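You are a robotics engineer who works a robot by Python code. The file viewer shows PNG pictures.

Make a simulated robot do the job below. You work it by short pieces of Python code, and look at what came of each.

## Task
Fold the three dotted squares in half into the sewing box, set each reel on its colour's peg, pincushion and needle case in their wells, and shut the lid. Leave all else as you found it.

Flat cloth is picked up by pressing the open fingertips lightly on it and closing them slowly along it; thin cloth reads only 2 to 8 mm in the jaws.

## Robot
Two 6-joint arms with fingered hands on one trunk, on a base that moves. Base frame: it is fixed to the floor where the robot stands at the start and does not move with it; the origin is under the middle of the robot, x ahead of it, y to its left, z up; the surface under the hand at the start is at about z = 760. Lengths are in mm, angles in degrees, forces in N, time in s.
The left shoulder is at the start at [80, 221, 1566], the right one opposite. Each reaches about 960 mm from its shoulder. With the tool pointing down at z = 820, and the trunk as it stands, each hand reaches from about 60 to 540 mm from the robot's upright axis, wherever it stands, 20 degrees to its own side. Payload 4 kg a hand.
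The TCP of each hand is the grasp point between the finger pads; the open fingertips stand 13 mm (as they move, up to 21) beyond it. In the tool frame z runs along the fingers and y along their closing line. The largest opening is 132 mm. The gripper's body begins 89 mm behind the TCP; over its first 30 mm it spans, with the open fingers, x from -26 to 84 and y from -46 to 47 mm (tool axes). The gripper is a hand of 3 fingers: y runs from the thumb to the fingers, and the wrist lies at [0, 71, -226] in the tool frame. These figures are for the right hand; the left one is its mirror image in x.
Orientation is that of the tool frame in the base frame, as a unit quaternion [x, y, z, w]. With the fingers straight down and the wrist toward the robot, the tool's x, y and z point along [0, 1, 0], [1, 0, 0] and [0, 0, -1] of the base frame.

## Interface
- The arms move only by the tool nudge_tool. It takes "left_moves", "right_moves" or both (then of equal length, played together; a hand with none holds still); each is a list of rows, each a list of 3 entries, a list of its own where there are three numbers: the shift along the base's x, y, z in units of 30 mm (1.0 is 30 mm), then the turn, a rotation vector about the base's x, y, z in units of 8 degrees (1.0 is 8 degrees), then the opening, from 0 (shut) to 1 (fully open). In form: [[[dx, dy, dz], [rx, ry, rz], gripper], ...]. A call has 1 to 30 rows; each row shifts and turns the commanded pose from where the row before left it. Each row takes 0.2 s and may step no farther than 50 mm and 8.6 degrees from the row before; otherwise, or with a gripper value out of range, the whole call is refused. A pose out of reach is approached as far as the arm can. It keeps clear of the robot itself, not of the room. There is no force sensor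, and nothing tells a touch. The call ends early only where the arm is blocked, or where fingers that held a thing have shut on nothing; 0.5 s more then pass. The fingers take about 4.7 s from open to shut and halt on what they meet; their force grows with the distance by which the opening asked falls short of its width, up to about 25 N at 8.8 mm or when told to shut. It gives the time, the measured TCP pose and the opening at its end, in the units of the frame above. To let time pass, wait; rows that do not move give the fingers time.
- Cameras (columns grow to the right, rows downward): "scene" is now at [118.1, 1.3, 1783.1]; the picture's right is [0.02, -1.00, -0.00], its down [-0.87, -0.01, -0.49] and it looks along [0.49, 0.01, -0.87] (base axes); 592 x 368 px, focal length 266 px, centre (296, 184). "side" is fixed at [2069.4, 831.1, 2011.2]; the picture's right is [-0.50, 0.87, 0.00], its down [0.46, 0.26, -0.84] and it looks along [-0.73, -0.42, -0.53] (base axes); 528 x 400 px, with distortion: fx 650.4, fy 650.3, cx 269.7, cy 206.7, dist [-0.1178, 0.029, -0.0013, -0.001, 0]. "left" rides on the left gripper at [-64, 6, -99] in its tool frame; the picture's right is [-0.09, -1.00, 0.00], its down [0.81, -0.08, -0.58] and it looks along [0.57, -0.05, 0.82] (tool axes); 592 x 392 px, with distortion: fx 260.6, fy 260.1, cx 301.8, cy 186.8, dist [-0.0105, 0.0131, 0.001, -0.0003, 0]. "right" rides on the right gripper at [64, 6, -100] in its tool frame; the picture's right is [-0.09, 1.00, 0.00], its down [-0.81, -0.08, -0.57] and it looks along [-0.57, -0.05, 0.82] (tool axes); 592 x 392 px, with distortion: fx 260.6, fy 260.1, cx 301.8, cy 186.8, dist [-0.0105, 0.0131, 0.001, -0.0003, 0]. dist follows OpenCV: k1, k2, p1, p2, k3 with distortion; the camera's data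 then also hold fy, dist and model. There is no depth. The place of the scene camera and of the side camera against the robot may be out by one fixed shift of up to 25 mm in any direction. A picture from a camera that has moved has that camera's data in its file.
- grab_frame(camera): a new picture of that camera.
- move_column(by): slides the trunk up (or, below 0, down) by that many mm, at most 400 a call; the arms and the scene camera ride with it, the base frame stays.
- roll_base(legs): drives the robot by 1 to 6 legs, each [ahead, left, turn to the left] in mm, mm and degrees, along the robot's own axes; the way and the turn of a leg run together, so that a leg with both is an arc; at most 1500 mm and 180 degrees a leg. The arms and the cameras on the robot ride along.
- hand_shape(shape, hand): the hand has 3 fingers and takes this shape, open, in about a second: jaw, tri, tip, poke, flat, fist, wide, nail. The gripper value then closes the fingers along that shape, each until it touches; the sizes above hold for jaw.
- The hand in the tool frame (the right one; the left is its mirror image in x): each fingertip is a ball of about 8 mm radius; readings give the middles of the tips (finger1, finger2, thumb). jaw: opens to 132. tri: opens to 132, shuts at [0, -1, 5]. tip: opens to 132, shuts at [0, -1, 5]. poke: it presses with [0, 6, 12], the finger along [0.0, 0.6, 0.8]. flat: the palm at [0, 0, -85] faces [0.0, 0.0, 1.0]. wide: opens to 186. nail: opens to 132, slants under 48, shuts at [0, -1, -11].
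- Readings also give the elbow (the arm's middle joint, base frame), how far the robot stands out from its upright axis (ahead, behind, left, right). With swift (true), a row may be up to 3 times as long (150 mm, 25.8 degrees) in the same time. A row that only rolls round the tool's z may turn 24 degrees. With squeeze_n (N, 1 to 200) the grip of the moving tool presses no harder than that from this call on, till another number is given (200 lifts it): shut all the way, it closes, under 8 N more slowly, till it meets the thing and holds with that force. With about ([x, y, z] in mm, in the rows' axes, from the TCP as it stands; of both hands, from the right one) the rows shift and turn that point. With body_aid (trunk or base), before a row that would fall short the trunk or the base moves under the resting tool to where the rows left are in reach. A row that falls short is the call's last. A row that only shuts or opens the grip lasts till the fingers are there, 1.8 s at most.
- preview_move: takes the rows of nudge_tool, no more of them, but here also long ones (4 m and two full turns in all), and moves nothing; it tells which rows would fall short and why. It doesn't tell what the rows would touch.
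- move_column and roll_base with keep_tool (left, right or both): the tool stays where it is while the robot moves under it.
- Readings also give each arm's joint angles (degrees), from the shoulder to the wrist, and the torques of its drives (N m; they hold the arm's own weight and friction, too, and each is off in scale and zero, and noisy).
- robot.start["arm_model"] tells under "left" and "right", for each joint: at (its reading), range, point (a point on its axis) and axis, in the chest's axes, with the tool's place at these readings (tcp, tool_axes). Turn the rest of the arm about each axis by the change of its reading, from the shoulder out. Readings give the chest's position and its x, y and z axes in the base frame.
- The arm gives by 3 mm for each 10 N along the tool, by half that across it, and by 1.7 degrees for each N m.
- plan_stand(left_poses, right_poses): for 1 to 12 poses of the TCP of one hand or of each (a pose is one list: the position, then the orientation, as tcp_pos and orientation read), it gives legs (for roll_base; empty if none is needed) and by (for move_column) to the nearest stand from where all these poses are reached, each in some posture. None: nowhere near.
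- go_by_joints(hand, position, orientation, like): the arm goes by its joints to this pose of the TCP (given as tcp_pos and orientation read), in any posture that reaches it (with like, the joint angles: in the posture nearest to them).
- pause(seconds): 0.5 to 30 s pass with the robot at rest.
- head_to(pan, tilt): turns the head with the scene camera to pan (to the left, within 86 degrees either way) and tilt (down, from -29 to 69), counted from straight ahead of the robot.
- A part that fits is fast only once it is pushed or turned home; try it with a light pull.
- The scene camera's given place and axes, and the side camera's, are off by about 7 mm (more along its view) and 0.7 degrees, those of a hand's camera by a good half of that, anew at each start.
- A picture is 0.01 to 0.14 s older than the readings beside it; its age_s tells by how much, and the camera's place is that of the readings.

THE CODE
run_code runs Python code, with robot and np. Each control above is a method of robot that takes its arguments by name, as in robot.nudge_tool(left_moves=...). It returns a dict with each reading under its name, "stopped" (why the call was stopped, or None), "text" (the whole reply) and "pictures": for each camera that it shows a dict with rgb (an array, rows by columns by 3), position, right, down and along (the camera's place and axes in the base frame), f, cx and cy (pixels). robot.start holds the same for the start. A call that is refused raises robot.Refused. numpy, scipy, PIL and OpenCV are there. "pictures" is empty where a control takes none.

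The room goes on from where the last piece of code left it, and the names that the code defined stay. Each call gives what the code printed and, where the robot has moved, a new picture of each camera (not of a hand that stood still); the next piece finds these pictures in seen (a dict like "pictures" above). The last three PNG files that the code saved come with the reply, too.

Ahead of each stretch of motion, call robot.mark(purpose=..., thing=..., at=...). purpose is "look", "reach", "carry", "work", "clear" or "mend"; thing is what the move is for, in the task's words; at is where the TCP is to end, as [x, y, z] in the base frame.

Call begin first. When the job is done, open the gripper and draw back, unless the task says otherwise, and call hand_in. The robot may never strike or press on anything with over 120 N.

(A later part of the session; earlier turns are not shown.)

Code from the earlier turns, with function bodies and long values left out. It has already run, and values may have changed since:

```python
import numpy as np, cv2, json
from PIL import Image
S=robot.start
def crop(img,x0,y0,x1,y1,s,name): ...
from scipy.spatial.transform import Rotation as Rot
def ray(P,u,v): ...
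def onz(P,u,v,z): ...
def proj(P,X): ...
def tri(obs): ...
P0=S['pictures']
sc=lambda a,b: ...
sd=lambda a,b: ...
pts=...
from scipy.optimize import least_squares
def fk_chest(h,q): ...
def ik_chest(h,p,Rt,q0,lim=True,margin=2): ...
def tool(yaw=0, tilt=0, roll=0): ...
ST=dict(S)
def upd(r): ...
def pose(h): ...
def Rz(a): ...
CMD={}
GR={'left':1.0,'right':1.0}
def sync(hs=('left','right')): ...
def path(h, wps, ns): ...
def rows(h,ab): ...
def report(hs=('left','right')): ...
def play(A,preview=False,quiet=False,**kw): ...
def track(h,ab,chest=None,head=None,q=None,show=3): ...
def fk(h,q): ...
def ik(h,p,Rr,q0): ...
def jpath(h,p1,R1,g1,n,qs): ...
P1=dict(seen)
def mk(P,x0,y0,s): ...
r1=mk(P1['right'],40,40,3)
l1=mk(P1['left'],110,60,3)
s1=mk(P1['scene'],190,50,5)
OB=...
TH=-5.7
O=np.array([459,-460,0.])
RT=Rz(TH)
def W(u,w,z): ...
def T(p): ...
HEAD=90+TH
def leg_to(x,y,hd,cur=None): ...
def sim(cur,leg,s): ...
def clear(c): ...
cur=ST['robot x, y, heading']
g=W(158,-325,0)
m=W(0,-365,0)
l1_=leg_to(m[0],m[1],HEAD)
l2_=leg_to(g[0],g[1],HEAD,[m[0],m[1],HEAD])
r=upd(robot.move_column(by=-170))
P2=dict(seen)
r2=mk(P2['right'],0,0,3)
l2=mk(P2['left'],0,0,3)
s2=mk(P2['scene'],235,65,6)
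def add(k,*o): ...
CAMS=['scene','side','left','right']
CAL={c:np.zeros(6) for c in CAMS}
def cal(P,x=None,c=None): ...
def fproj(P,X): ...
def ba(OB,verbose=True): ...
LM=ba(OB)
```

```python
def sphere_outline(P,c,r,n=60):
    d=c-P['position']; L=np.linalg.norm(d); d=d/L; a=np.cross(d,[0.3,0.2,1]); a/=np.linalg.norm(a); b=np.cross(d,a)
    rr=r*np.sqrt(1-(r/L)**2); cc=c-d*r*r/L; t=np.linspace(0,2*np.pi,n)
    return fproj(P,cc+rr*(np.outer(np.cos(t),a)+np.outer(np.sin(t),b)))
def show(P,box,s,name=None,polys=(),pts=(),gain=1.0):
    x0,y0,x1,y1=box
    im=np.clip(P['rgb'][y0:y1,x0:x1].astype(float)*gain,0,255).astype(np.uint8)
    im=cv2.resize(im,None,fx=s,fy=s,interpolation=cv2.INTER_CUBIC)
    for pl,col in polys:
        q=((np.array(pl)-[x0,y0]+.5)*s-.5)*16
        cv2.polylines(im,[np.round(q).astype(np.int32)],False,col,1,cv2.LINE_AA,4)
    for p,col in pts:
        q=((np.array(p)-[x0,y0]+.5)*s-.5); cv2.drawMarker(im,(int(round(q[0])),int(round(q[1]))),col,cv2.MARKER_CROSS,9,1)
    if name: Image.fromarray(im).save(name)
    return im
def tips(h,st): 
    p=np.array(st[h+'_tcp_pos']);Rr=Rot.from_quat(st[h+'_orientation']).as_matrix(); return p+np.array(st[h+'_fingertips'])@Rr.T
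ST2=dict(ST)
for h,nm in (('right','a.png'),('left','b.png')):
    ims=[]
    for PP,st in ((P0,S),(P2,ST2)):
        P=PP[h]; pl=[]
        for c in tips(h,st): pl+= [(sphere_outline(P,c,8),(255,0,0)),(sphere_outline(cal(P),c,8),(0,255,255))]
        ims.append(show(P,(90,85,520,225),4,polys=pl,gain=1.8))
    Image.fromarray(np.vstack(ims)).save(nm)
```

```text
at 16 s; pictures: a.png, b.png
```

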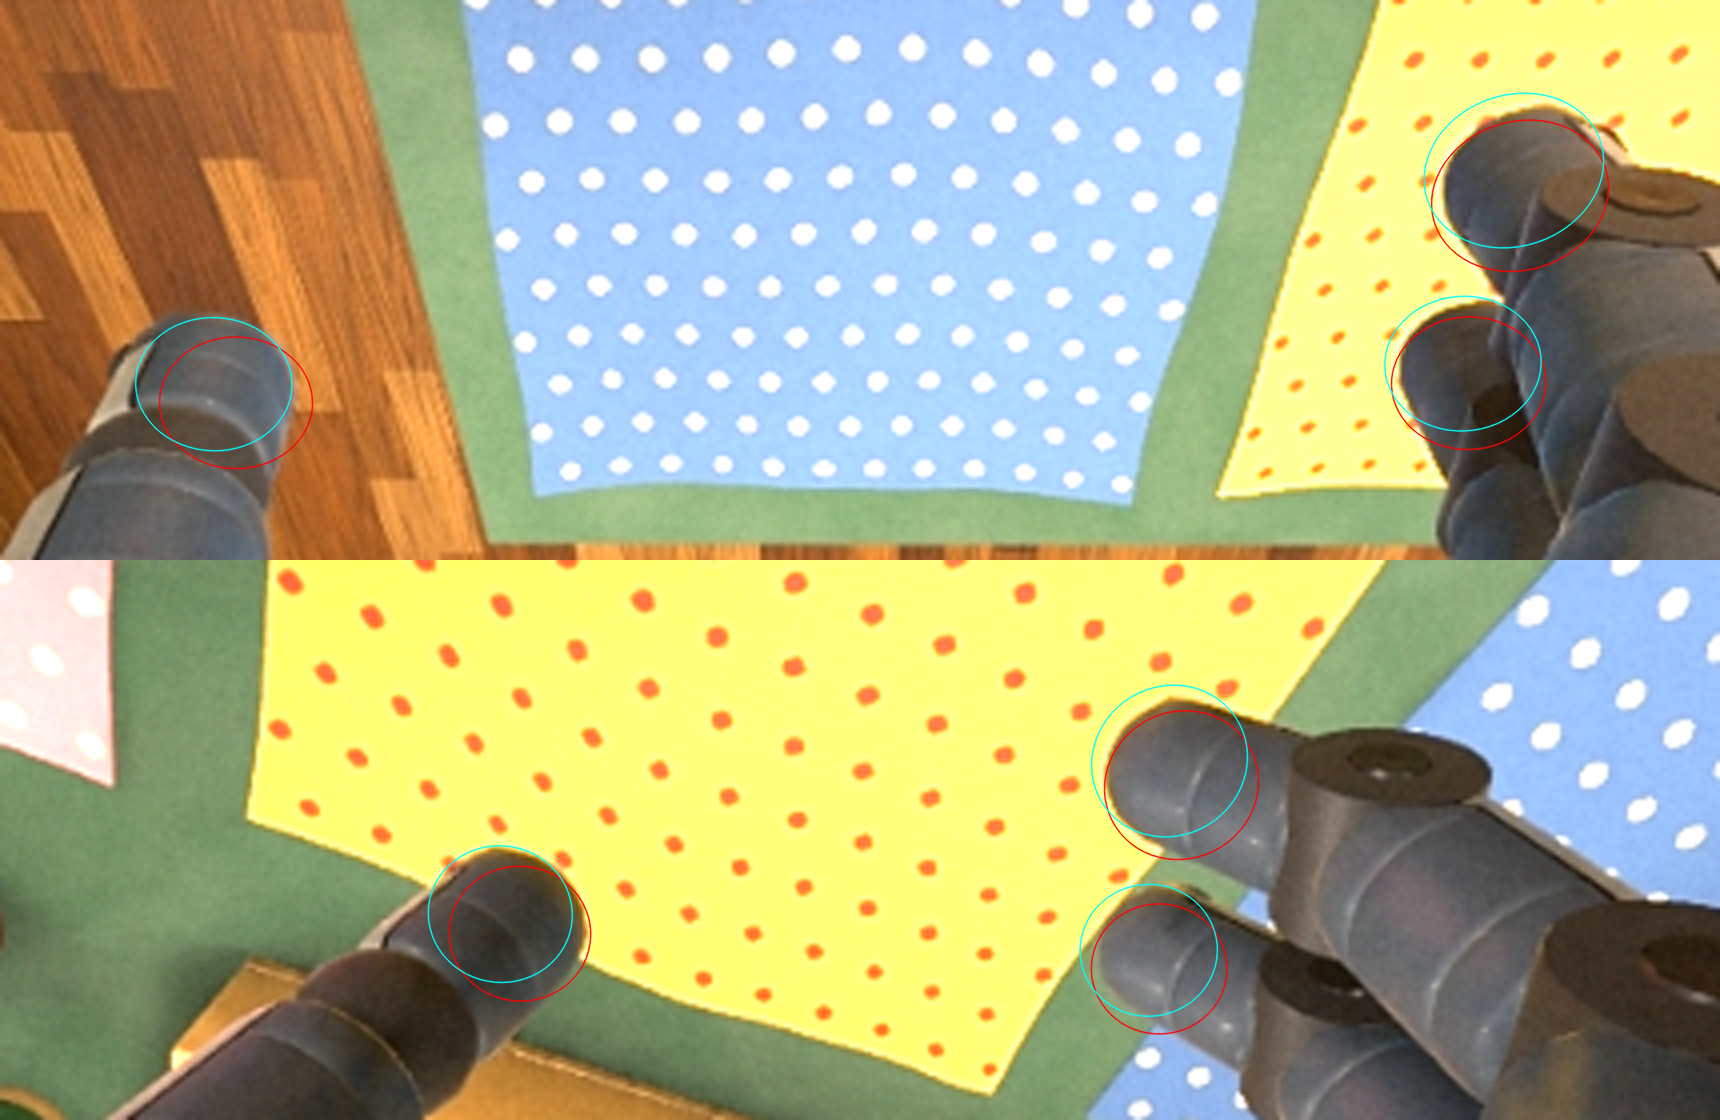

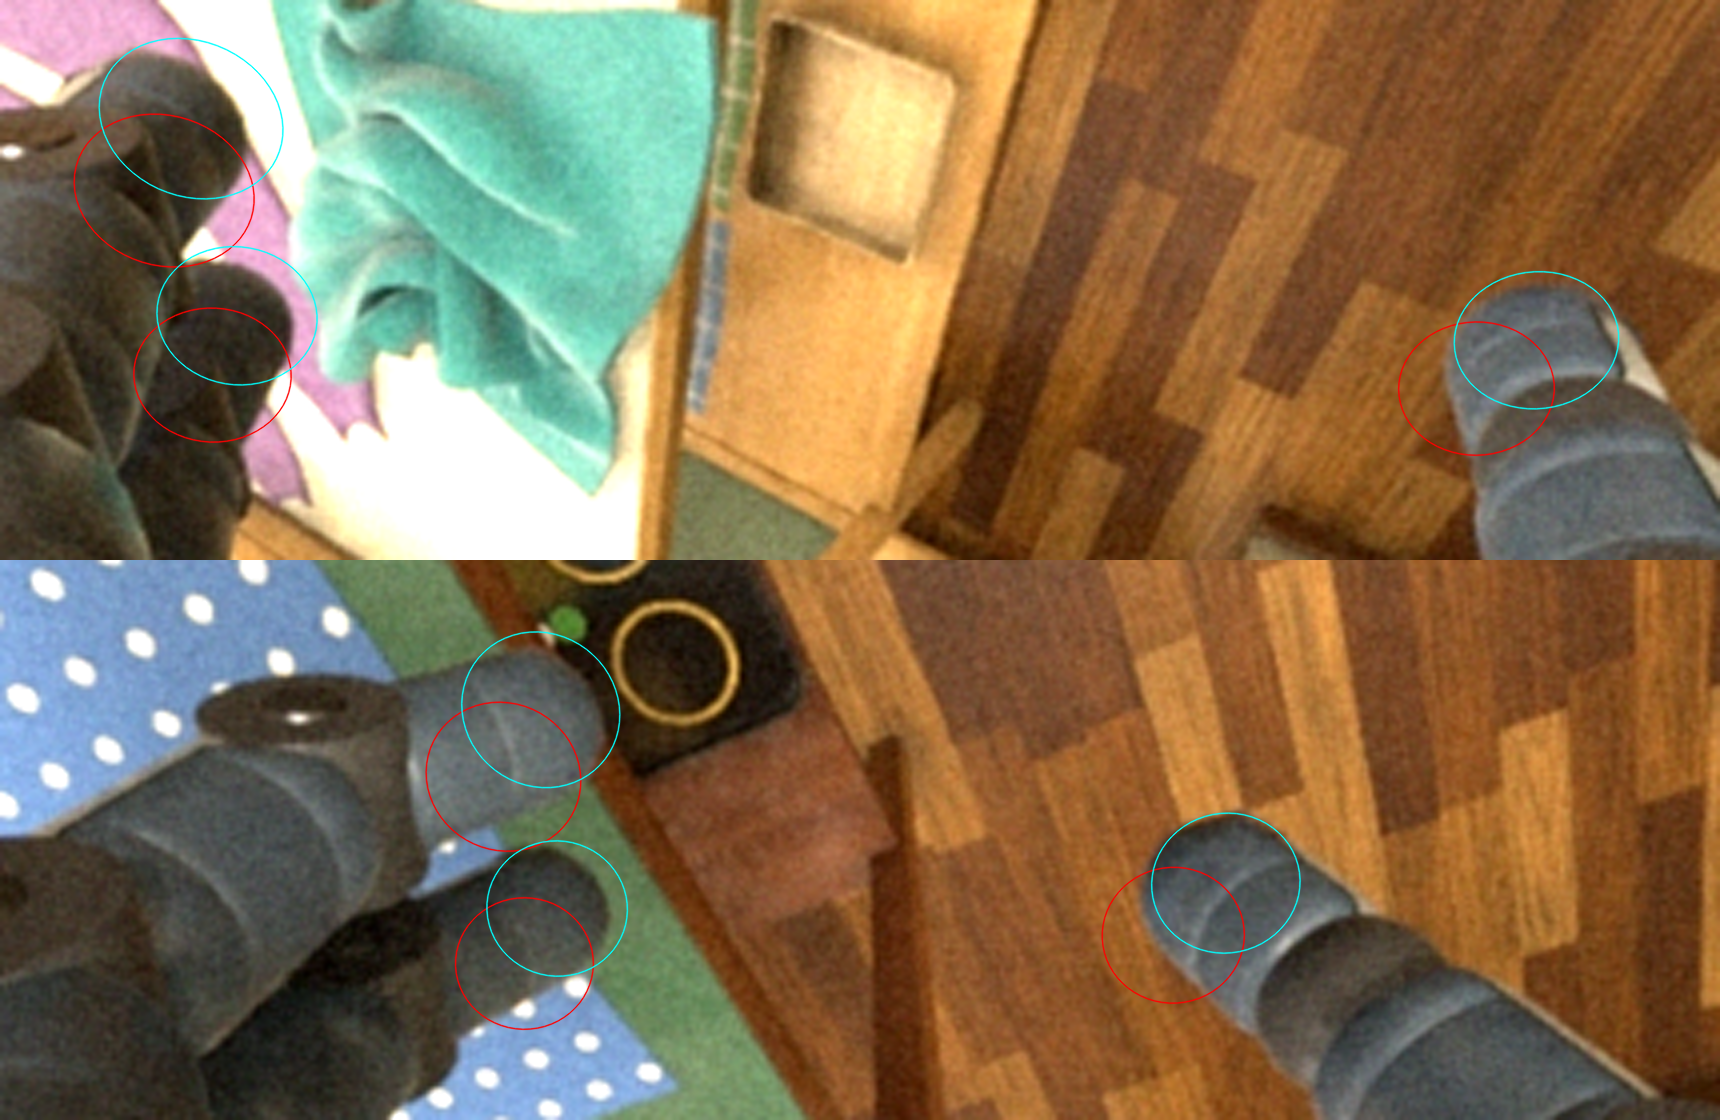

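```python
SIL=[]
def sil(P,st,h,i,pp,dy=0):
    c=tips(h,st)[i]; SIL.append((P,c,i==2,[(90+(a+.5)/4-.5,85+(b-dy+.5)/4-.5) for a,b in pp]))
sil(P0['right'],S,'right',2,[(210,310),(250,320),(280,345),(293,385)])
sil(P0['right'],S,'right',0,[(1447,170),(1470,130),(1500,113),(1447,200)])
sil(P0['right'],S,'right',1,[(1401,365),(1420,327),(1450,309),(1405,400)])
sil(P2['right'],ST2,'right',2,[(500,849),(545,861),(575,890),(586,930),(580,958)],560)
sil(P2['right'],ST2,'right',0,[(1107,780),(1120,738),(1150,710),(1118,815)],560)
sil(P2['right'],ST2,'right',1,[(1100,950),(1112,915),(1140,893),(1115,990)],560)
sil(P0['left'],S,'left',0,[(160,55),(200,72),(230,103),(244,145),(238,175)])
sil(P0['left'],S,'left',1,[(225,263),(265,280),(288,310),(292,340)])
sil(P0['left'],S,'left',2,[(1447,365),(1458,325),(1490,297),(1540,286)])
sil(P2['left'],ST2,'left',0,[(535,649),(572,672),(598,705),(603,735),(590,770)],560)
sil(P2['left'],ST2,'left',1,[(540,851),(580,865),(603,892),(608,920),(595,950)],560)
sil(P2['left'],ST2,'left',2,[(1142,880),(1152,848),(1185,820),(1225,812),(1148,912)],560)
def ncoord(P,uv):
    K=np.array([[P['f'],0,P['cx']],[0,P.get('fy',P['f']),P['cy']],[0,0,1]])
    xy=cv2.undistortPoints(np.array(uv,float).reshape(-1,1,2),K,np.array(P.get('dist',np.zeros(5))))[:,0]
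    d=np.c_[xy,np.ones(len(xy))]; return d/np.linalg.norm(d,axis=1,keepdims=True)
def axes(P): return np.array([P['right'],P['down'],P['along']],float).T
def ba(OB,verbose=True,planes=()):
    from scipy.sparse import lil_matrix
    keys=[k for k in OB if len(OB[k])>1]; X0=np.array([tri([(cal(P),u,v) for P,u,v in OB[k]])[0] for k in keys])
    views={}
    for i,k in enumerate(keys):
        for P,u,v in OB[k]: views.setdefault(id(P),[P,[],[]]); views[id(P)][1].append(i); views[id(P)][2].append((u,v))
    V=list(views.values()); nv=len(V); SD=[ncoord(s[0],s[3]) for s in SIL]
    def f(x,det=False):
        X=x[26+6*nv:].reshape(-1,3); res=[]
        for j,(P,ii,uv) in enumerate(V):
            ci=CAMS.index(P['cam']); e=x[26+6*j:32+6*j]
            Q=cal(P,x[6*ci:6*ci+6]+e); d=(fproj(Q,X[ii])-np.array(uv))
            if det: print(P['cam'],P['stand'],len(ii),'rms',np.round(np.sqrt((d**2).mean()),2),np.round(e,2).tolist(),[(keys[ii[a]]) for a in np.where(np.abs(d).max(1)>1.2)[0]])
            res.append(d.ravel()/0.4); res.append(e/np.array([.1]*3+[.7]*3))
        for (P,c,th,uv),d in zip(SIL,SD):
            ci=CAMS.index(P['cam']); Q=cal(P,x[6*ci:6*ci+6]); dd=d@axes(Q).T
            e=np.linalg.norm(np.cross(dd,c-Q['position']),axis=1)-x[24+int(th)]
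            if det: print(' sil',P['cam'],e)
            res.append(e/0.8)
        res.append((x[24:26]-8)/0.5)
        for ci,c in enumerate(CAMS):
            s=np.array([.5]*3+[15]*3) if ci<2 else np.array([.3]*3+[3]*3)
            res.append(x[6*ci:6*ci+6]/s)
        return np.concatenate(res)
    x0=np.r_[np.concatenate([CAL[c] for c in CAMS]),8,8,np.zeros(6*nv),X0.ravel()]
    r=least_squares(f,x0,loss='soft_l1',f_scale=2,x_scale='jac',max_nfev=25)
    for ci,c in enumerate(CAMS): CAL[c]=r.x[6*ci:6*ci+6]
    if verbose: f(r.x,True); print({c:np.round(CAL[c],2).tolist() for c in CAMS},r.x[24:26])
    return dict(zip(keys,r.x[26+6*nv:].reshape(-1,3)))
LM=ba(OB)
for k in LM: print(k,T(LM[k]))
```

```text
right 0 7 rms 0.23 [0.05, -0.04, 0.08, -0.09, -0.09, 0.69] []
right 1 27 rms 0.3 [0.03, 0.05, -0.01, 0.46, -0.07, -0.23] []
left 1 32 rms 0.29 [-0.01, -0.04, -0.01, -0.65, 0.35, 0.07] []
scene 1 37 rms 0.25 [0.06, -0.01, 0.03, -0.15, -0.19, 0.06] []
scene 0 31 rms 0.23 [-0.06, -0.24, 0.02, -0.69, 0.36, -0.37] []
side 0 20 rms 0.31 [-0.01, 0.01, -0.01, 0.01, 0.02, -0.01] ['blueNR']
scene 2 35 rms 0.25 [0.01, 0.25, -0.05, 0.97, -0.16, 0.28] []
left 2 12 rms 0.2 [-0.02, 0.01, -0.04, -0.08, 0.13, -0.32] []
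right 2 14 rms 0.25 [-0.04, 0.0, -0.05, 0.38, -0.14, -0.03] []
 sil right [ 1.   0.6  0.  -0.6]
 sil right [-0.1  0.  -0.2 -0. ]
 sil right [0.2 0.3 0.3 0.5]
 sil right [-0.3 -0.3 -0.   0.4  0.8]
 sil right [ 0.2 -0.4 -0.6  0.6]
 sil right [-0.6 -0.   0.5 -1. ]
 sil left [-0.3 -0.8 -1.2 -0.8 -0.3]
 sil left [-0.  -0.  -0.   0.1]
 sil left [ 0.2 -0.2 -0.7 -1. ]
 sil left [-0.1 -0.3  0.3  0.6  0.7]
 sil left [ 0.6  0.4  0.3  0.  -0.6]
 sil left [ 0.   0.6  0.8  0.7 -0.6]
{'scene': [0.09, -0.22, -0.03, 12.27, -3.23, -9.12], 'side': [-0.24, 0.37, -0.14, 4.58, 8.93, -6.57], 'left': [-0.28, -0.0, -0.45, -3.64, 4.03, 5.56], 'right': [0.09, -0.1, 0.02, 1.0, 1.56, 2.95]} [7.5 8.6]
tabNL [  4.3   1.8 761.2]
blueNL [ 29.   30.  762.8]
blueFL [ 35.2 281.2 762.5]
blueFR [283.1 278.8 762.7]
blueNR [278.3  26.4 761.9]
yelFL [319.3 283.5 762.4]
yelNL [314.5  31.1 762. ]
yelFR [569.  281.8 761.8]
pinkFL [605.  286.4 762.9]
pinkNR [853.8  31.5 757. ]
tabNR [882.5   7.9 759.8]
boxNR [561.3 331.7 808.5]
boxNL [ 10.4 325.2 812. ]
pinkFR [855.4 284.  761.1]
boxNLbot [ 11.6 326.1 767.1]
boxNRbot [561.7 331.3 765.6]
divF [255.5 509.3 809.8]
divN [255.  337.1 808.9]
boxFR [560.4 520.6 810.5]
boxFL [ 11.6 510.1 813.7]
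d_blue [105.5 421.2 787.2]
d_purple [160.  421.9 787.2]
d_orange [105.6 476.  787. ]
d_red [ 51.5 475.6 786.9]
d_green [ 51.8 421.  787.2]
d_yellow [159.  475.9 787.8]
d_pink [ 51.  366.7 789.7]
d_white [105.3 367.3 789.8]
d_black [159.5 367.9 788.5]
t_blue [841.  466.6 804.8]
t_yellow [765.3 504.  804.6]
t_pink [693.  492.9 804.4]
t_black [612.9 507.3 805.6]
t_green [628.5 442.1 805.2]
t_purple [736.4 415.3 804.4]
t_red [794.1 370.5 804.3]
t_white [819.7 312.8 804.2]
t_orange [735.4 324.3 804.2]
t_needle [848.8 511.9 807.3]
t_knob [ 282.4  554.6 1019.6]
at 16 s; pictures: none, as the robot has not moved
```

```python
def ortho(P,u0,u1,w0,w1,z,s=2,c=None):
    Q=cal(P,c=c); uu,ww=np.meshgrid(np.arange(u0,u1,1/s),np.arange(w1,w0,-1/s))
    X=np.c_[uu.ravel(),ww.ravel(),np.full(uu.size,z)]@RT.T+O
    uv=fproj(Q,X).astype(np.float32); uv[(X-Q['position'])@Q['along']<5]=-99
    return cv2.remap(P['rgb'],uv[:,0].reshape(uu.shape),uv[:,1].reshape(uu.shape),cv2.INTER_CUBIC)
def grid(im,u0,u1,w0,w1,s,step=50,col=(255,255,255)):
    im=im.copy()
    for u in range(int(np.ceil(u0/step)*step),int(u1),step):
        for w in range(int(np.ceil(w0/step)*step),int(w1),step): cv2.drawMarker(im,(int((u-u0)*s),int((w1-w)*s)),col,cv2.MARKER_CROSS,7,1)
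        cv2.putText(im,str(u),(int((u-u0)*s)-12,12),0,.4,col,1)
    for w in range(int(np.ceil(w0/step)*step),int(w1),step): cv2.putText(im,str(w),(0,int((w1-w)*s)+4),0,.4,col,1)
    return im
def edges(P,us,col,z=762):
    im=ortho(P,0,900,0,320,z,2).astype(float); r_,g_,b_=im[...,0],im[...,1],im[...,2]
    m={'blue':b_-g_>5,'yellow':r_-g_>5,'pink':r_-g_>20}[col]
    for u in us:
        ii=np.where(m[:,int(u*2)-3:int(u*2)+4].mean(1)>.5)[0]; ww=320-ii/2; ww=ww[(ww>15)&(ww<305)]
        print(col,u,ww.min(),ww.max(),'mid',(ww.min()+ww.max())/2)
edges(P0['right'],[45,59,100,157,210,255,270],'blue'); edges(P2['scene'],[59,157,255],'blue')
Image.fromarray(grid(ortho(P0['right'],0,600,0,320,762),0,600,0,320,2)).save('a.png')
def TO(yaw=0,tilt=0,roll=0): return Rz(HEAD)@tool(yaw,tilt,roll)
def both(uL,wL,uR,wR,z,tilt,g): return {'left':(W(uL,wL,z),TO(180,tilt),g),'right':(W(uR,wR,z),TO(180,tilt),g)}
def path2(wps,ns): return {h:path(h,[w[h] for w in wps],ns) for h in ('left','right')}
A=path2([both(59,157,255,155,812,0,0.36)],[10])
for h in A: track(h,A[h])
r=play(A,preview=True)
```

```text
blue 45 32.0 281.5 mid 156.75
blue 59 34.5 281.5 mid 158.0
blue 100 37.0 283.0 mid 160.0
blue 157 34.5 287.5 mid 161.0
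blue 210 35.0 282.0 mid 158.5
blue 255 30.0 278.5 mid 154.25
blue 270 28.0 278.5 mid 153.25
blue 59 52.0 266.5 mid 159.25
blue 157 36.0 272.5 mid 154.25
blue 255 31.0 274.5 mid 152.75
left 0 [  -4.8   -0.8    0.   118.9  -33.6  -94.1 -130.9] 0.0 elb [ 389.3 -674.6 1021.3]
left 3 [ -10.1   -3.6    0.   115.4  -27.8  -82.7 -137.7] 0.0 elb [ 387.4 -692.9 1020.1]
left 6 [ -14.5   -4.7    0.   110.   -21.2  -71.5 -147.1] 0.0 elb [ 386.1 -699.6 1019.9]
left 9 [ -18.3   -3.8    0.   103.   -13.   -61.3 -159.8] 0.0 elb [ 388.7 -694.9 1020. ]
right 0 [  -3.6   -1.2    0.   119.4  -33.1  -93.7 -131.8] 0.0 elb [ 824.3 -717.  1021.1]
right 3 [ -10.5   -3.9    0.   115.7  -28.2  -83.  -137.1] 0.0 elb [ 822.3 -734.9 1020. ]
right 6 [ -16.6   -4.5    0.   109.9  -22.7  -72.4 -144.7] 0.0 elb [ 821.8 -739.4 1019.8]
right 9 [ -21.8   -3.2    0.   102.2  -15.8  -62.3 -155.1] 0.0 elb [ 818.6 -731.  1020.2]
every row is in reach
left fingertips at the last pose, as now bent (base frame): [[517.0, -345.0, 806.0], [541.0, -348.0, 806.0], [537.0, -270.0, 807.0]]
right fingertips at the last pose, as now bent (base frame): [[736.0, -369.0, 806.0], [712.0, -367.0, 806.0], [732.0, -291.0, 807.0]]
at 16 s; pictures: scene, side, a.png
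```

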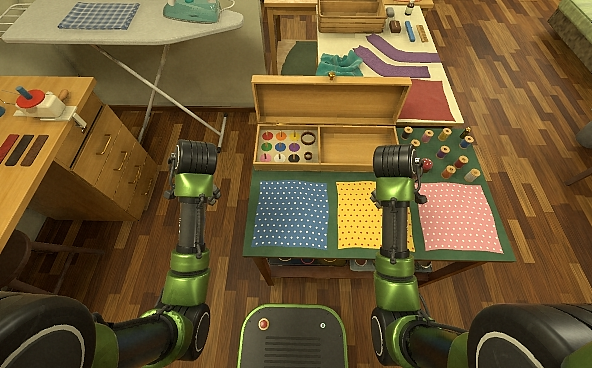

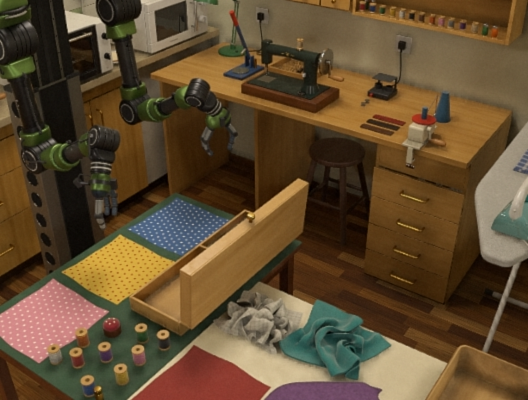

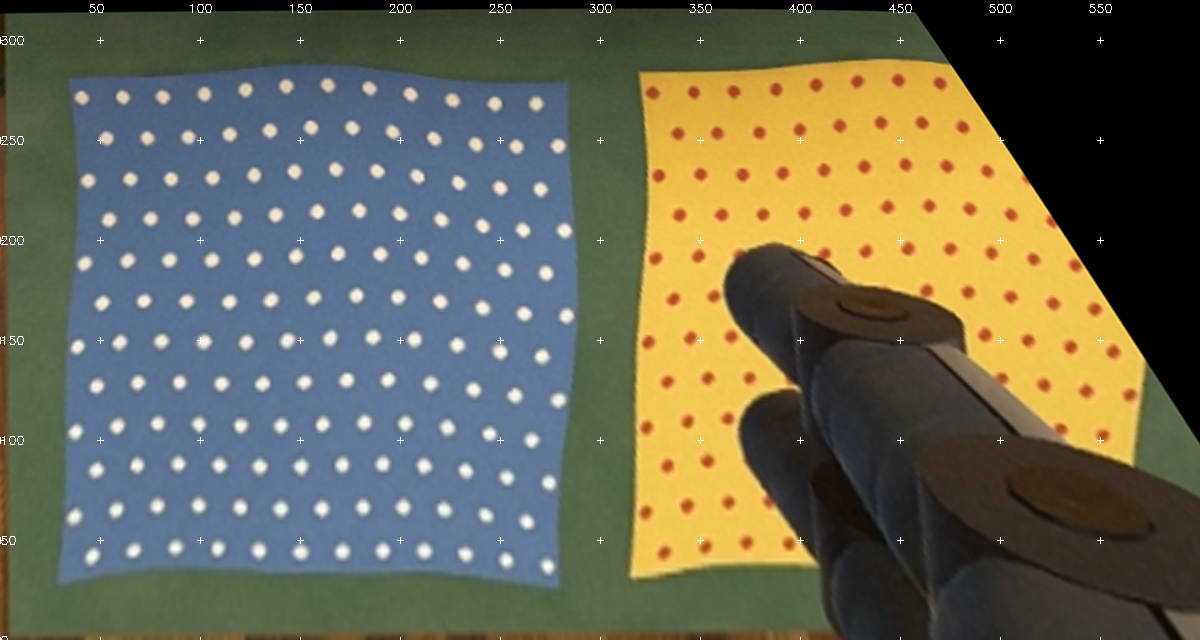

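```python
robot.mark(purpose='reach',thing='blue dotted square',at=W(259,154,773).tolist())
A=path2([both(63,158,259,154,800,0,0.36)],[10])
r=play(A)
print(ST['left_fingertips'],ST['right_fingertips'],ST['left_joint torques'],ST['right_joint torques'])
for h in A: print(T(pose(h)[0]))
```

```text
left tcp [ 537.1 -308.1  798.9] err [-0.3  0.9 -1.1] rot [ 0.2 -0.  -0.1] open 48.2 q [ -18.9   -4.1    0.   101.3  -13.7  -59.2 -158.7]
right tcp [ 732.  -331.3  798.6] err [-0.   1.2 -1.4] rot [-0.1  0.1 -0.3] open 47.7 q [ -21.4   -3.8    0.   101.1  -16.   -60.4 -154.7]
[[-12.4, 32.3, 5.2], [13.0, 31.9, 5.0], [-0.8, -32.8, 4.0]] [[11.9, 32.0, 5.0], [-12.0, 31.8, 4.7], [0.5, -32.7, 3.7]] [-0.11, 8.07, 0.19, 7.8, -0.26, 0.33, -0.09] [0.26, 6.93, 0.3, 7.2, -0.28, 0.28, 0.04]
[ 62.6 158.9 798.9]
[258.9 155.2 798.6]
at 19 s; pictures: scene, right, left, side
```

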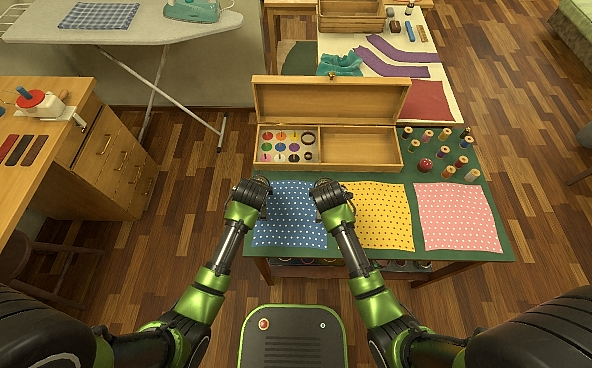

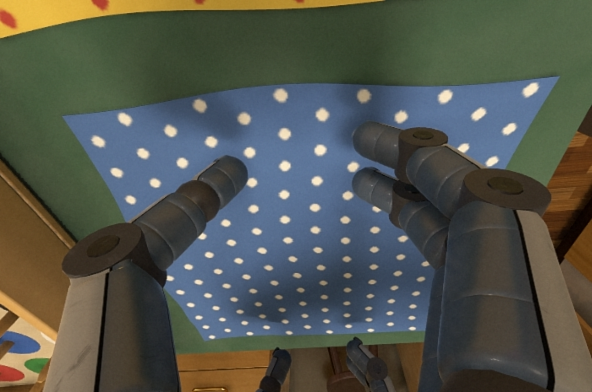

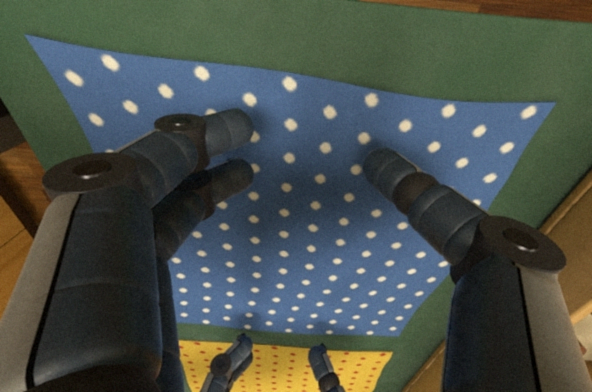

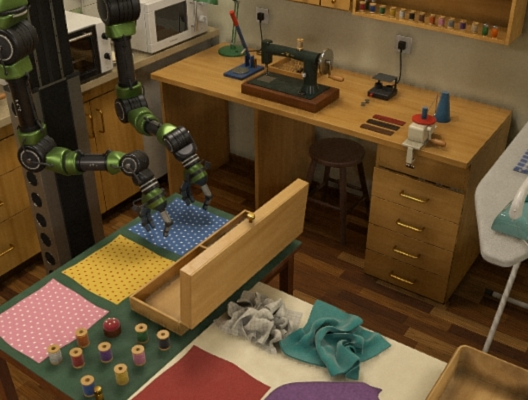

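```python
from scipy import ndimage as ndi
from scipy.spatial import cKDTree
NV=[3]
def snap(cams=('scene','left','right','side')):
    PP={}
    for k in cams:
        if k in seen: P=dict(seen[k]); P['cam']=k; P['stand']=NV[0]; PP[k]=P
    NV[0]+=1; return PP
P3=snap(); ST3=dict(ST)
def dots(P,col='blue'):
    im=P['rgb'].astype(float); 
    ch=im[...,0] if col=='blue' else (255-im[...,1] if col=='yellow' else im[...,1])
    th=cv2.morphologyEx(cv2.GaussianBlur(ch,(0,0),.6),cv2.MORPH_TOPHAT,cv2.getStructuringElement(cv2.MORPH_ELLIPSE,(21,21)))
    lab,n=ndi.label(th>45); out=[]
    for i,sl in enumerate(ndi.find_objects(lab)):
        m=lab==i+1; a=m.sum()
        if a<4 or a>260: continue
        ring=ndi.binary_dilation(m,iterations=3)&~ndi.binary_dilation(m,iterations=2); c=im[ring]
        ok={'blue':(c[:,2]-c[:,0]>12),'yellow':(c[:,1]-c[:,2]>50),'pink':(c[:,0]-c[:,1]>25)}[col]
        if ok.mean()<.97: continue
        w=np.where(ndi.binary_dilation(m),np.clip(th-20,0,None),0); y,x=ndi.center_of_mass(w); out.append((x,y))
    return np.array(out)
def onzv(P,uv,z):
    Q=cal(P); d=ncoord(P,uv)@axes(Q).T; return Q['position']+d*((z-Q['position'][2])/d[:,2])[:,None]
ref=dots(P0['right']); X=onzv(P0['right'],ref,762.3); tr=cKDTree(X[:,:2]); DO={i:[(P0['right'],*ref[i])] for i in range(len(ref))}
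for P in (P1['right'],P1['left'],P2['right'],P2['left'],P3['right'],P3['left']):
    d=dots(P); Y=onzv(P,d,762.3); dd,ii=tr.query(Y[:,:2]); m=dd<5
    print(P['cam'],P['stand'],len(d),m.sum(),(Y-X[ii])[m].mean(0))
    for a in np.where(m)[0]: DO[ii[a]].append((P,*d[a]))
sel=[i for i in DO if len(DO[i])>=4][::2]
for i in sel: OB['dot%d'%i]=DO[i]
import time; t=time.time(); LM=ba(OB); print(time.time()-t)
Z=np.array([T(LM['dot%d'%i]) for i in sel]); print(len(Z),Z[:,2].mean(),Z[:,2].std(),np.linalg.lstsq(np.c_[Z[:,:2]-[160,155],np.ones(len(Z))],Z[:,2],rcond=None)[0]*[100,100,1])
```

```text
right 1 49 49 [ 0.9 -0.8  0. ]
left 1 46 46 [-1.3  1.   0. ]
right 2 40 40 [ 1.2 -0.1  0. ]
left 2 45 44 [-1.1 -0.1  0. ]
right 3 102 96 [1.4 0.2 0. ]
left 3 99 93 [-0.8  0.5  0. ]
right 0 46 rms 0.11 [0.05, -0.03, 0.08, 0.08, -0.13, 0.47] []
right 1 50 rms 0.23 [0.02, 0.06, -0.01, 0.4, -0.0, -0.12] []
left 1 51 rms 0.23 [-0.04, -0.0, -0.01, -0.49, 0.27, 0.01] []
scene 1 37 rms 0.25 [0.06, -0.01, 0.02, -0.15, -0.2, 0.07] []
scene 0 31 rms 0.24 [-0.06, -0.24, 0.02, -0.7, 0.38, -0.38] []
side 0 20 rms 0.31 [-0.01, 0.01, -0.0, 0.01, 0.02, -0.01] ['blueNR']
scene 2 35 rms 0.26 [0.01, 0.25, -0.05, 0.98, -0.17, 0.29] []
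left 2 26 rms 0.15 [-0.04, 0.01, -0.01, 0.31, 0.13, -0.44] []
right 2 30 rms 0.17 [-0.04, 0.01, -0.04, 0.46, 0.03, -0.1] []
right 3 27 rms 0.04 [-0.02, -0.0, -0.01, 0.3, 0.17, 0.24] []
left 3 34 rms 0.04 [0.03, -0.02, -0.03, -0.31, 0.43, 0.61] []
 sil right [ 0.8  0.6  0.1 -0.5]
 sil right [-0.   0.  -0.2  0. ]
 sil right [0.2 0.3 0.3 0.5]
 sil right [-0.4 -0.4  0.   0.5  0.8]
 sil right [ 0.1 -0.5 -0.7  0.5]
 sil right [-0.7 -0.1  0.5 -1.1]
 sil left [-0.4 -0.8 -1.1 -0.7 -0.2]
 sil left [-0.   0.   0.1  0.2]
 sil left [ 0.4 -0.1 -0.6 -1.1]
 sil left [-0.2 -0.4  0.3  0.7  0.8]
 sil left [ 0.6  0.4  0.3  0.1 -0.5]
 sil left [ 0.1  0.6  0.7  0.6 -0.6]
{'scene': [0.1, -0.21, -0.05, 12.15, -3.03, -8.44], 'side': [-0.25, 0.35, -0.12, 5.35, 8.66, -4.92], 'left': [-0.25, -0.07, -0.47, -3.52, 4.05, 5.98], 'right': [0.09, -0.12, 0.0, 1.18, 1.56, 3.25]} [7.5 8.7]
3.35196590423584
39 761.4619794587444 0.2667703673672108 [ -0.1   0.2 761.5]
at 19 s; pictures: none, as the robot has not moved
```

```python
A=path2([both(63,157.5,259,153.5,780,0,0.36),both(63,157.5,259,153.5,773,0,0.36)],[2,2])
r=play(A)
def det():
    for h in ('left','right'): print(h,T(pose(h)[0]),ST[h+'_opening'],ST[h+'_fingertips'],ST[h+'_joint torques'])
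det()
```

```text
left tcp [ 537.  -309.   774.6] err [-0.3  0.5  1.6] rot [ 0.1 -0.  -0.1] open 48.4 q [ -18.9   -3.9    0.    96.9  -14.3  -55.3 -157.6]
right tcp [ 731.9 -331.4  775. ] err [-0.1  1.6  2. ] rot [ 0.   0.  -0.3] open 48.1 q [ -21.4   -3.6    0.    96.7  -16.7  -56.4 -153.4]
left [ 62.6 158.  774.6] 48.4 [[-12.4, 32.3, 5.2], [13.0, 31.9, 5.0], [-0.8, -32.8, 4.0]] [-0.22, 6.78, 0.12, 6.13, 0.0, 0.45, -0.01]
right [258.8 155.1 775. ] 48.1 [[11.9, 32.0, 5.0], [-12.0, 31.8, 4.7], [0.5, -32.7, 3.7]] [-0.37, 4.81, 0.43, 5.17, 0.31, 0.1, 0.1]
at 21 s; pictures: scene, right, left, side
```

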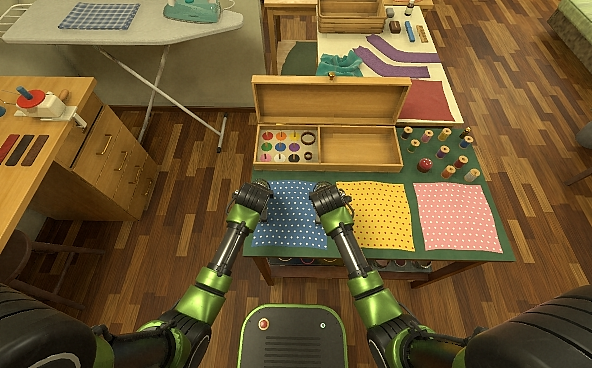

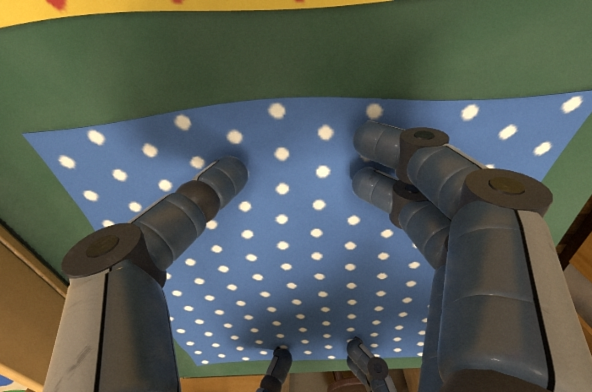

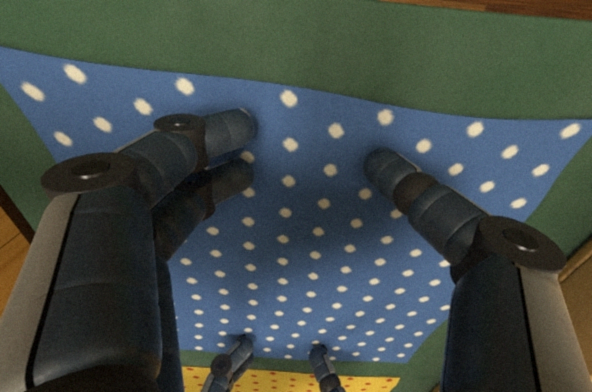

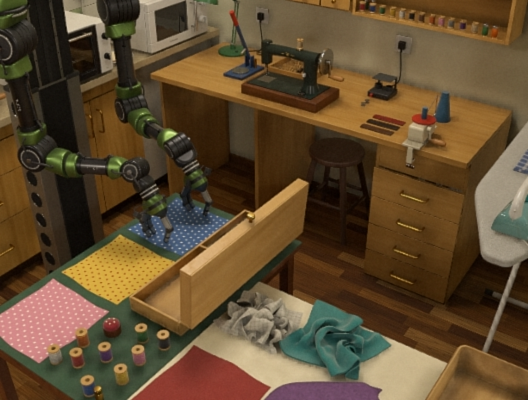

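```python
robot.mark(purpose='work',thing='blue dotted square',at=W(259,154,773).tolist())
def grip_rows(gs,hs=('left','right')): return {h:[(CMD[h][0],CMD[h][1],g) for g in gs] for h in hs}
gs=[x/132 for x in (43,38.5,34,29.5,25,20.5,16,12.5,0)]
r=play(grip_rows(gs)); det()
```

```text
STOPPED stopped in row 2 (right hand): the held thing left the tool; the commanded pose is now the measured one
left tcp [ 537.5 -306.8  774.2] err [0.2 2.7 1.2] rot [ 0.3 -0.  -0.1] open 37.4 q [ -18.9   -3.9    0.    97.   -14.4  -55.  -157.5]
right tcp [ 731.6 -329.1  775.9] err [-0.4  3.9  2.9] rot [-0.1  0.1 -0.3] open 41.4 q [ -21.3   -3.4    0.    96.9  -16.6  -56.6 -153.4]
left [ 62.9 160.2 774.2] 37.4 [[-12.2, 25.4, 4.1], [12.1, 25.2, 4.7], [0.2, -28.4, 4.1]] [-0.25, 4.77, 0.08, 5.34, 0.24, -0.37, -0.04]
right [258.3 157.3 775.9] 41.4 [[11.3, 29.6, 6.0], [-12.2, 29.4, 6.5], [0.2, -31.9, 4.5]] [-0.32, 5.43, 0.56, 5.85, 0.14, -0.19, -0.03]
at 22 s; pictures: scene, right, left, side
```

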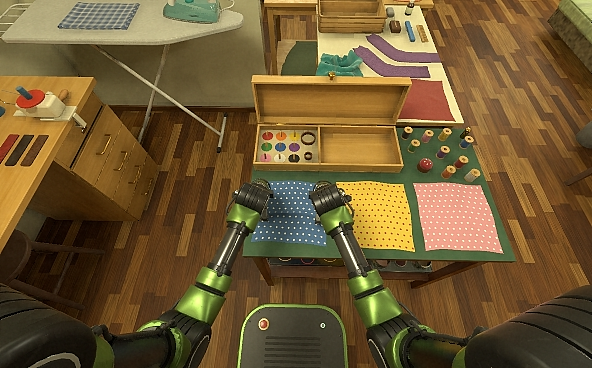

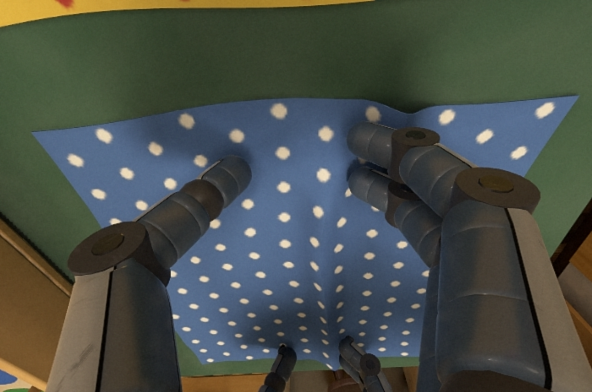

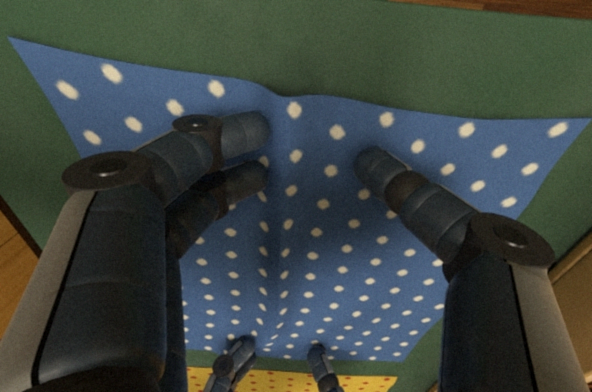

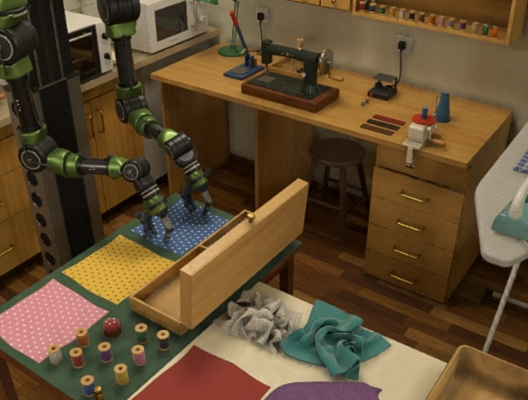

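```python
P4=snap(); sync()
print(r['text'][:600])
a=grid(ortho(P4['right'],0,320,0,320,761.5,2.5),0,320,0,320,2.5); b=grid(ortho(P4['left'],0,320,0,320,761.5,2.5),0,320,0,320,2.5)
Image.fromarray(np.hstack([b,a])).save('a.png')
```

```text
clock: 22.1
left_tcp_pos: [537.5, -306.8, 774.2]
left_orientation: [0.999, -0.051, 0.0, -0.003]
left_opening: 37.4
left_shape: jaw
left_fingertips: [[-12.2, 25.4, 4.1], [12.1, 25.2, 4.7], [0.2, -28.4, 4.1]]
left_joint angles: [-18.9, -3.9, 0.0, 97.0, -14.4, -55.0, -157.5]
left_joint torques: [-0.25, 4.77, 0.08, 5.34, 0.24, -0.37, -0.04]
left_elbow: [389.0, -693.0, 1020.0]
right_tcp_pos: [731.6, -329.1, 775.9]
right_orientation: [0.999, -0.052, -0.001, 0.001]
right_opening: 41.4
right_shape: jaw
right_fingertips: [[11.3, 29.6, 6.0], [-12.2, 29.4, 6.5], [0.2, -31.9, 4.5]]
right_joint angles: [-2
at 22 s; pictures: a.png
```

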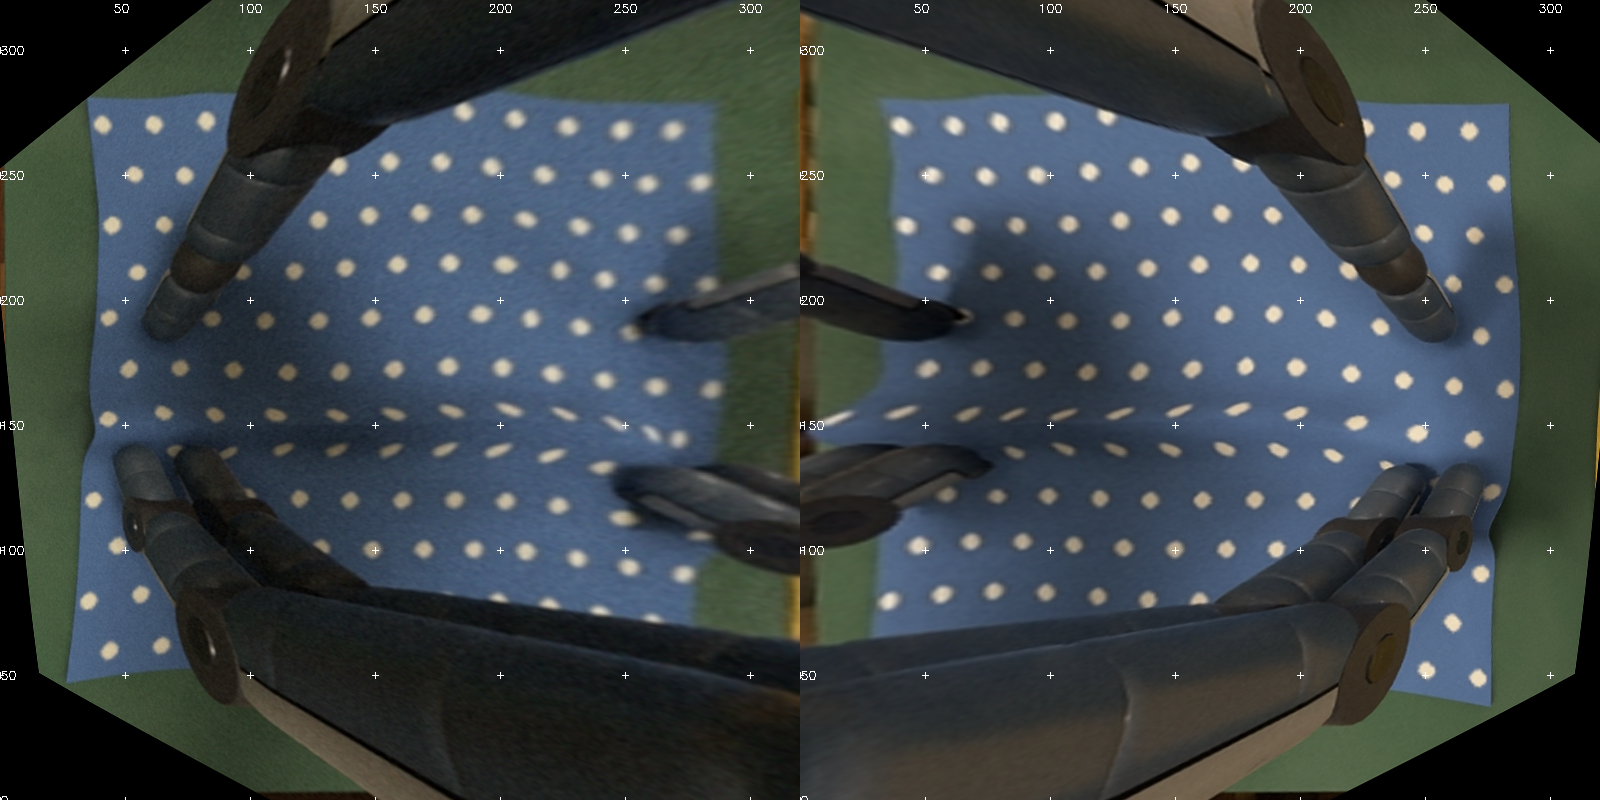

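```python
GR['left']=37.4/132; GR['right']=39/132
A=path2([{'left':(W(63,158.5,773),TO(180),37.4/132),'right':(W(259,155,773.5),TO(180),39/132)}],[1])
for h in A: A[h].append((A[h][-1][0],A[h][-1][1],0))
r=play(A); det()
```

```text
left tcp [ 537.4 -309.9  773.5] err [-0.  -1.4  0.5] rot [-0.2 -0.1 -0.1] open 7.9 q [ -18.9   -3.9    0.    96.9  -14.1  -55.4 -157.6]
right tcp [ 732.  -332.7  772.9] err [-0.1 -1.2 -0.6] rot [0.4 0.2 0.1] open 10.1 q [ -21.4   -4.1    0.    96.9  -16.6  -55.7 -153.5]
left [ 63.1 157.1 773.5] 7.9 [[-11.9, 16.6, 3.7], [11.7, 18.6, 3.4], [0.5, 0.7, 1.5]] [0.0, 6.56, 0.14, 5.6, -0.07, 0.4, -0.07]
right [259.  153.8 772.9] 10.1 [[11.6, 4.9, 2.1], [-11.2, 5.6, 2.4], [-0.8, -7.0, -0.8]] [0.61, 4.8, 1.1, 7.1, -0.2, -0.16, -0.12]
at 25 s; pictures: scene, right, left, side
```

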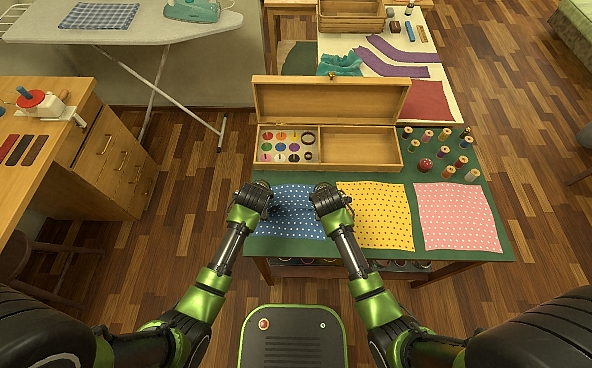

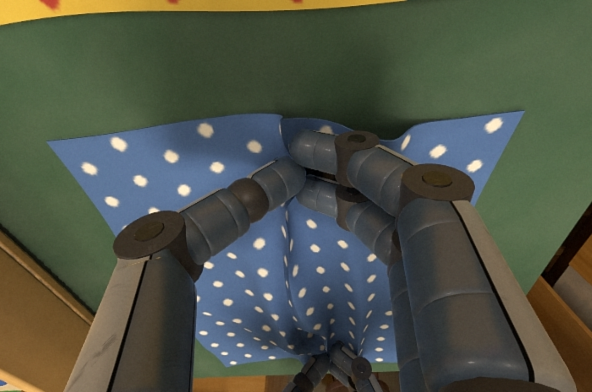

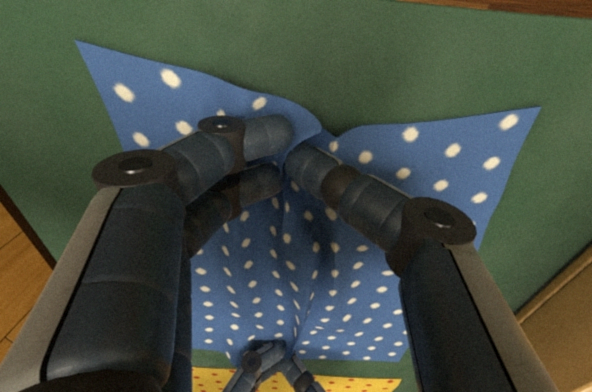

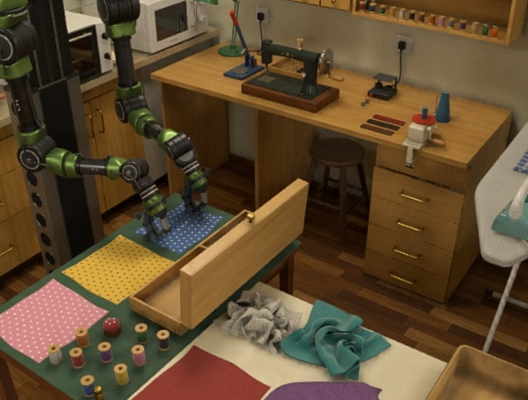

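```python
P5=snap()
a=grid(ortho(P5['right'],0,320,0,320,761.5,2.5),0,320,0,320,2.5); b=grid(ortho(P5['left'],0,320,0,320,761.5,2.5),0,320,0,320,2.5)
Image.fromarray(np.hstack([b,a])).save('a.png')
robot.mark(purpose='carry',thing='blue dotted square',at=W(505,400,800).tolist())
A=path2([both(63,158,259,155,783,0,0),both(63,160,259,158,830,0,0),both(63,190,259,190,950,0,0)],[2,3,6])
r=play(A); det()
```

```text
left tcp [ 540.7 -278.3  948.5] err [ 0.1 -1.1 -1.5] rot [-0.2 -0.1 -0.1] open 7.2 q [ -17.5    5.6    0.   116.4  -10.8  -83.3 -165.6]
right tcp [ 735.3 -297.7  948.6] err [-0.3 -1.  -1.4] rot [0.2 0.2 0.1] open 7.0 q [ -19.6    5.8    0.   116.   -12.7  -83.3 -163. ]
left [ 63.2 188.9 948.5] 7.2 [[-11.9, 16.6, 3.7], [12.2, 17.0, 2.7], [0.3, 2.3, 1.3]] [0.5, 10.47, 0.09, 7.19, -0.65, 0.25, -0.32]
right [258.8 188.9 948.6] 7.0 [[12.6, 4.6, 3.0], [-11.7, 3.3, 2.4], [0.3, -5.9, 0.1]] [0.67, 8.9, 1.06, 7.67, -0.53, 0.05, -0.18]
at 28 s; pictures: scene, right, left, side, a.png
```

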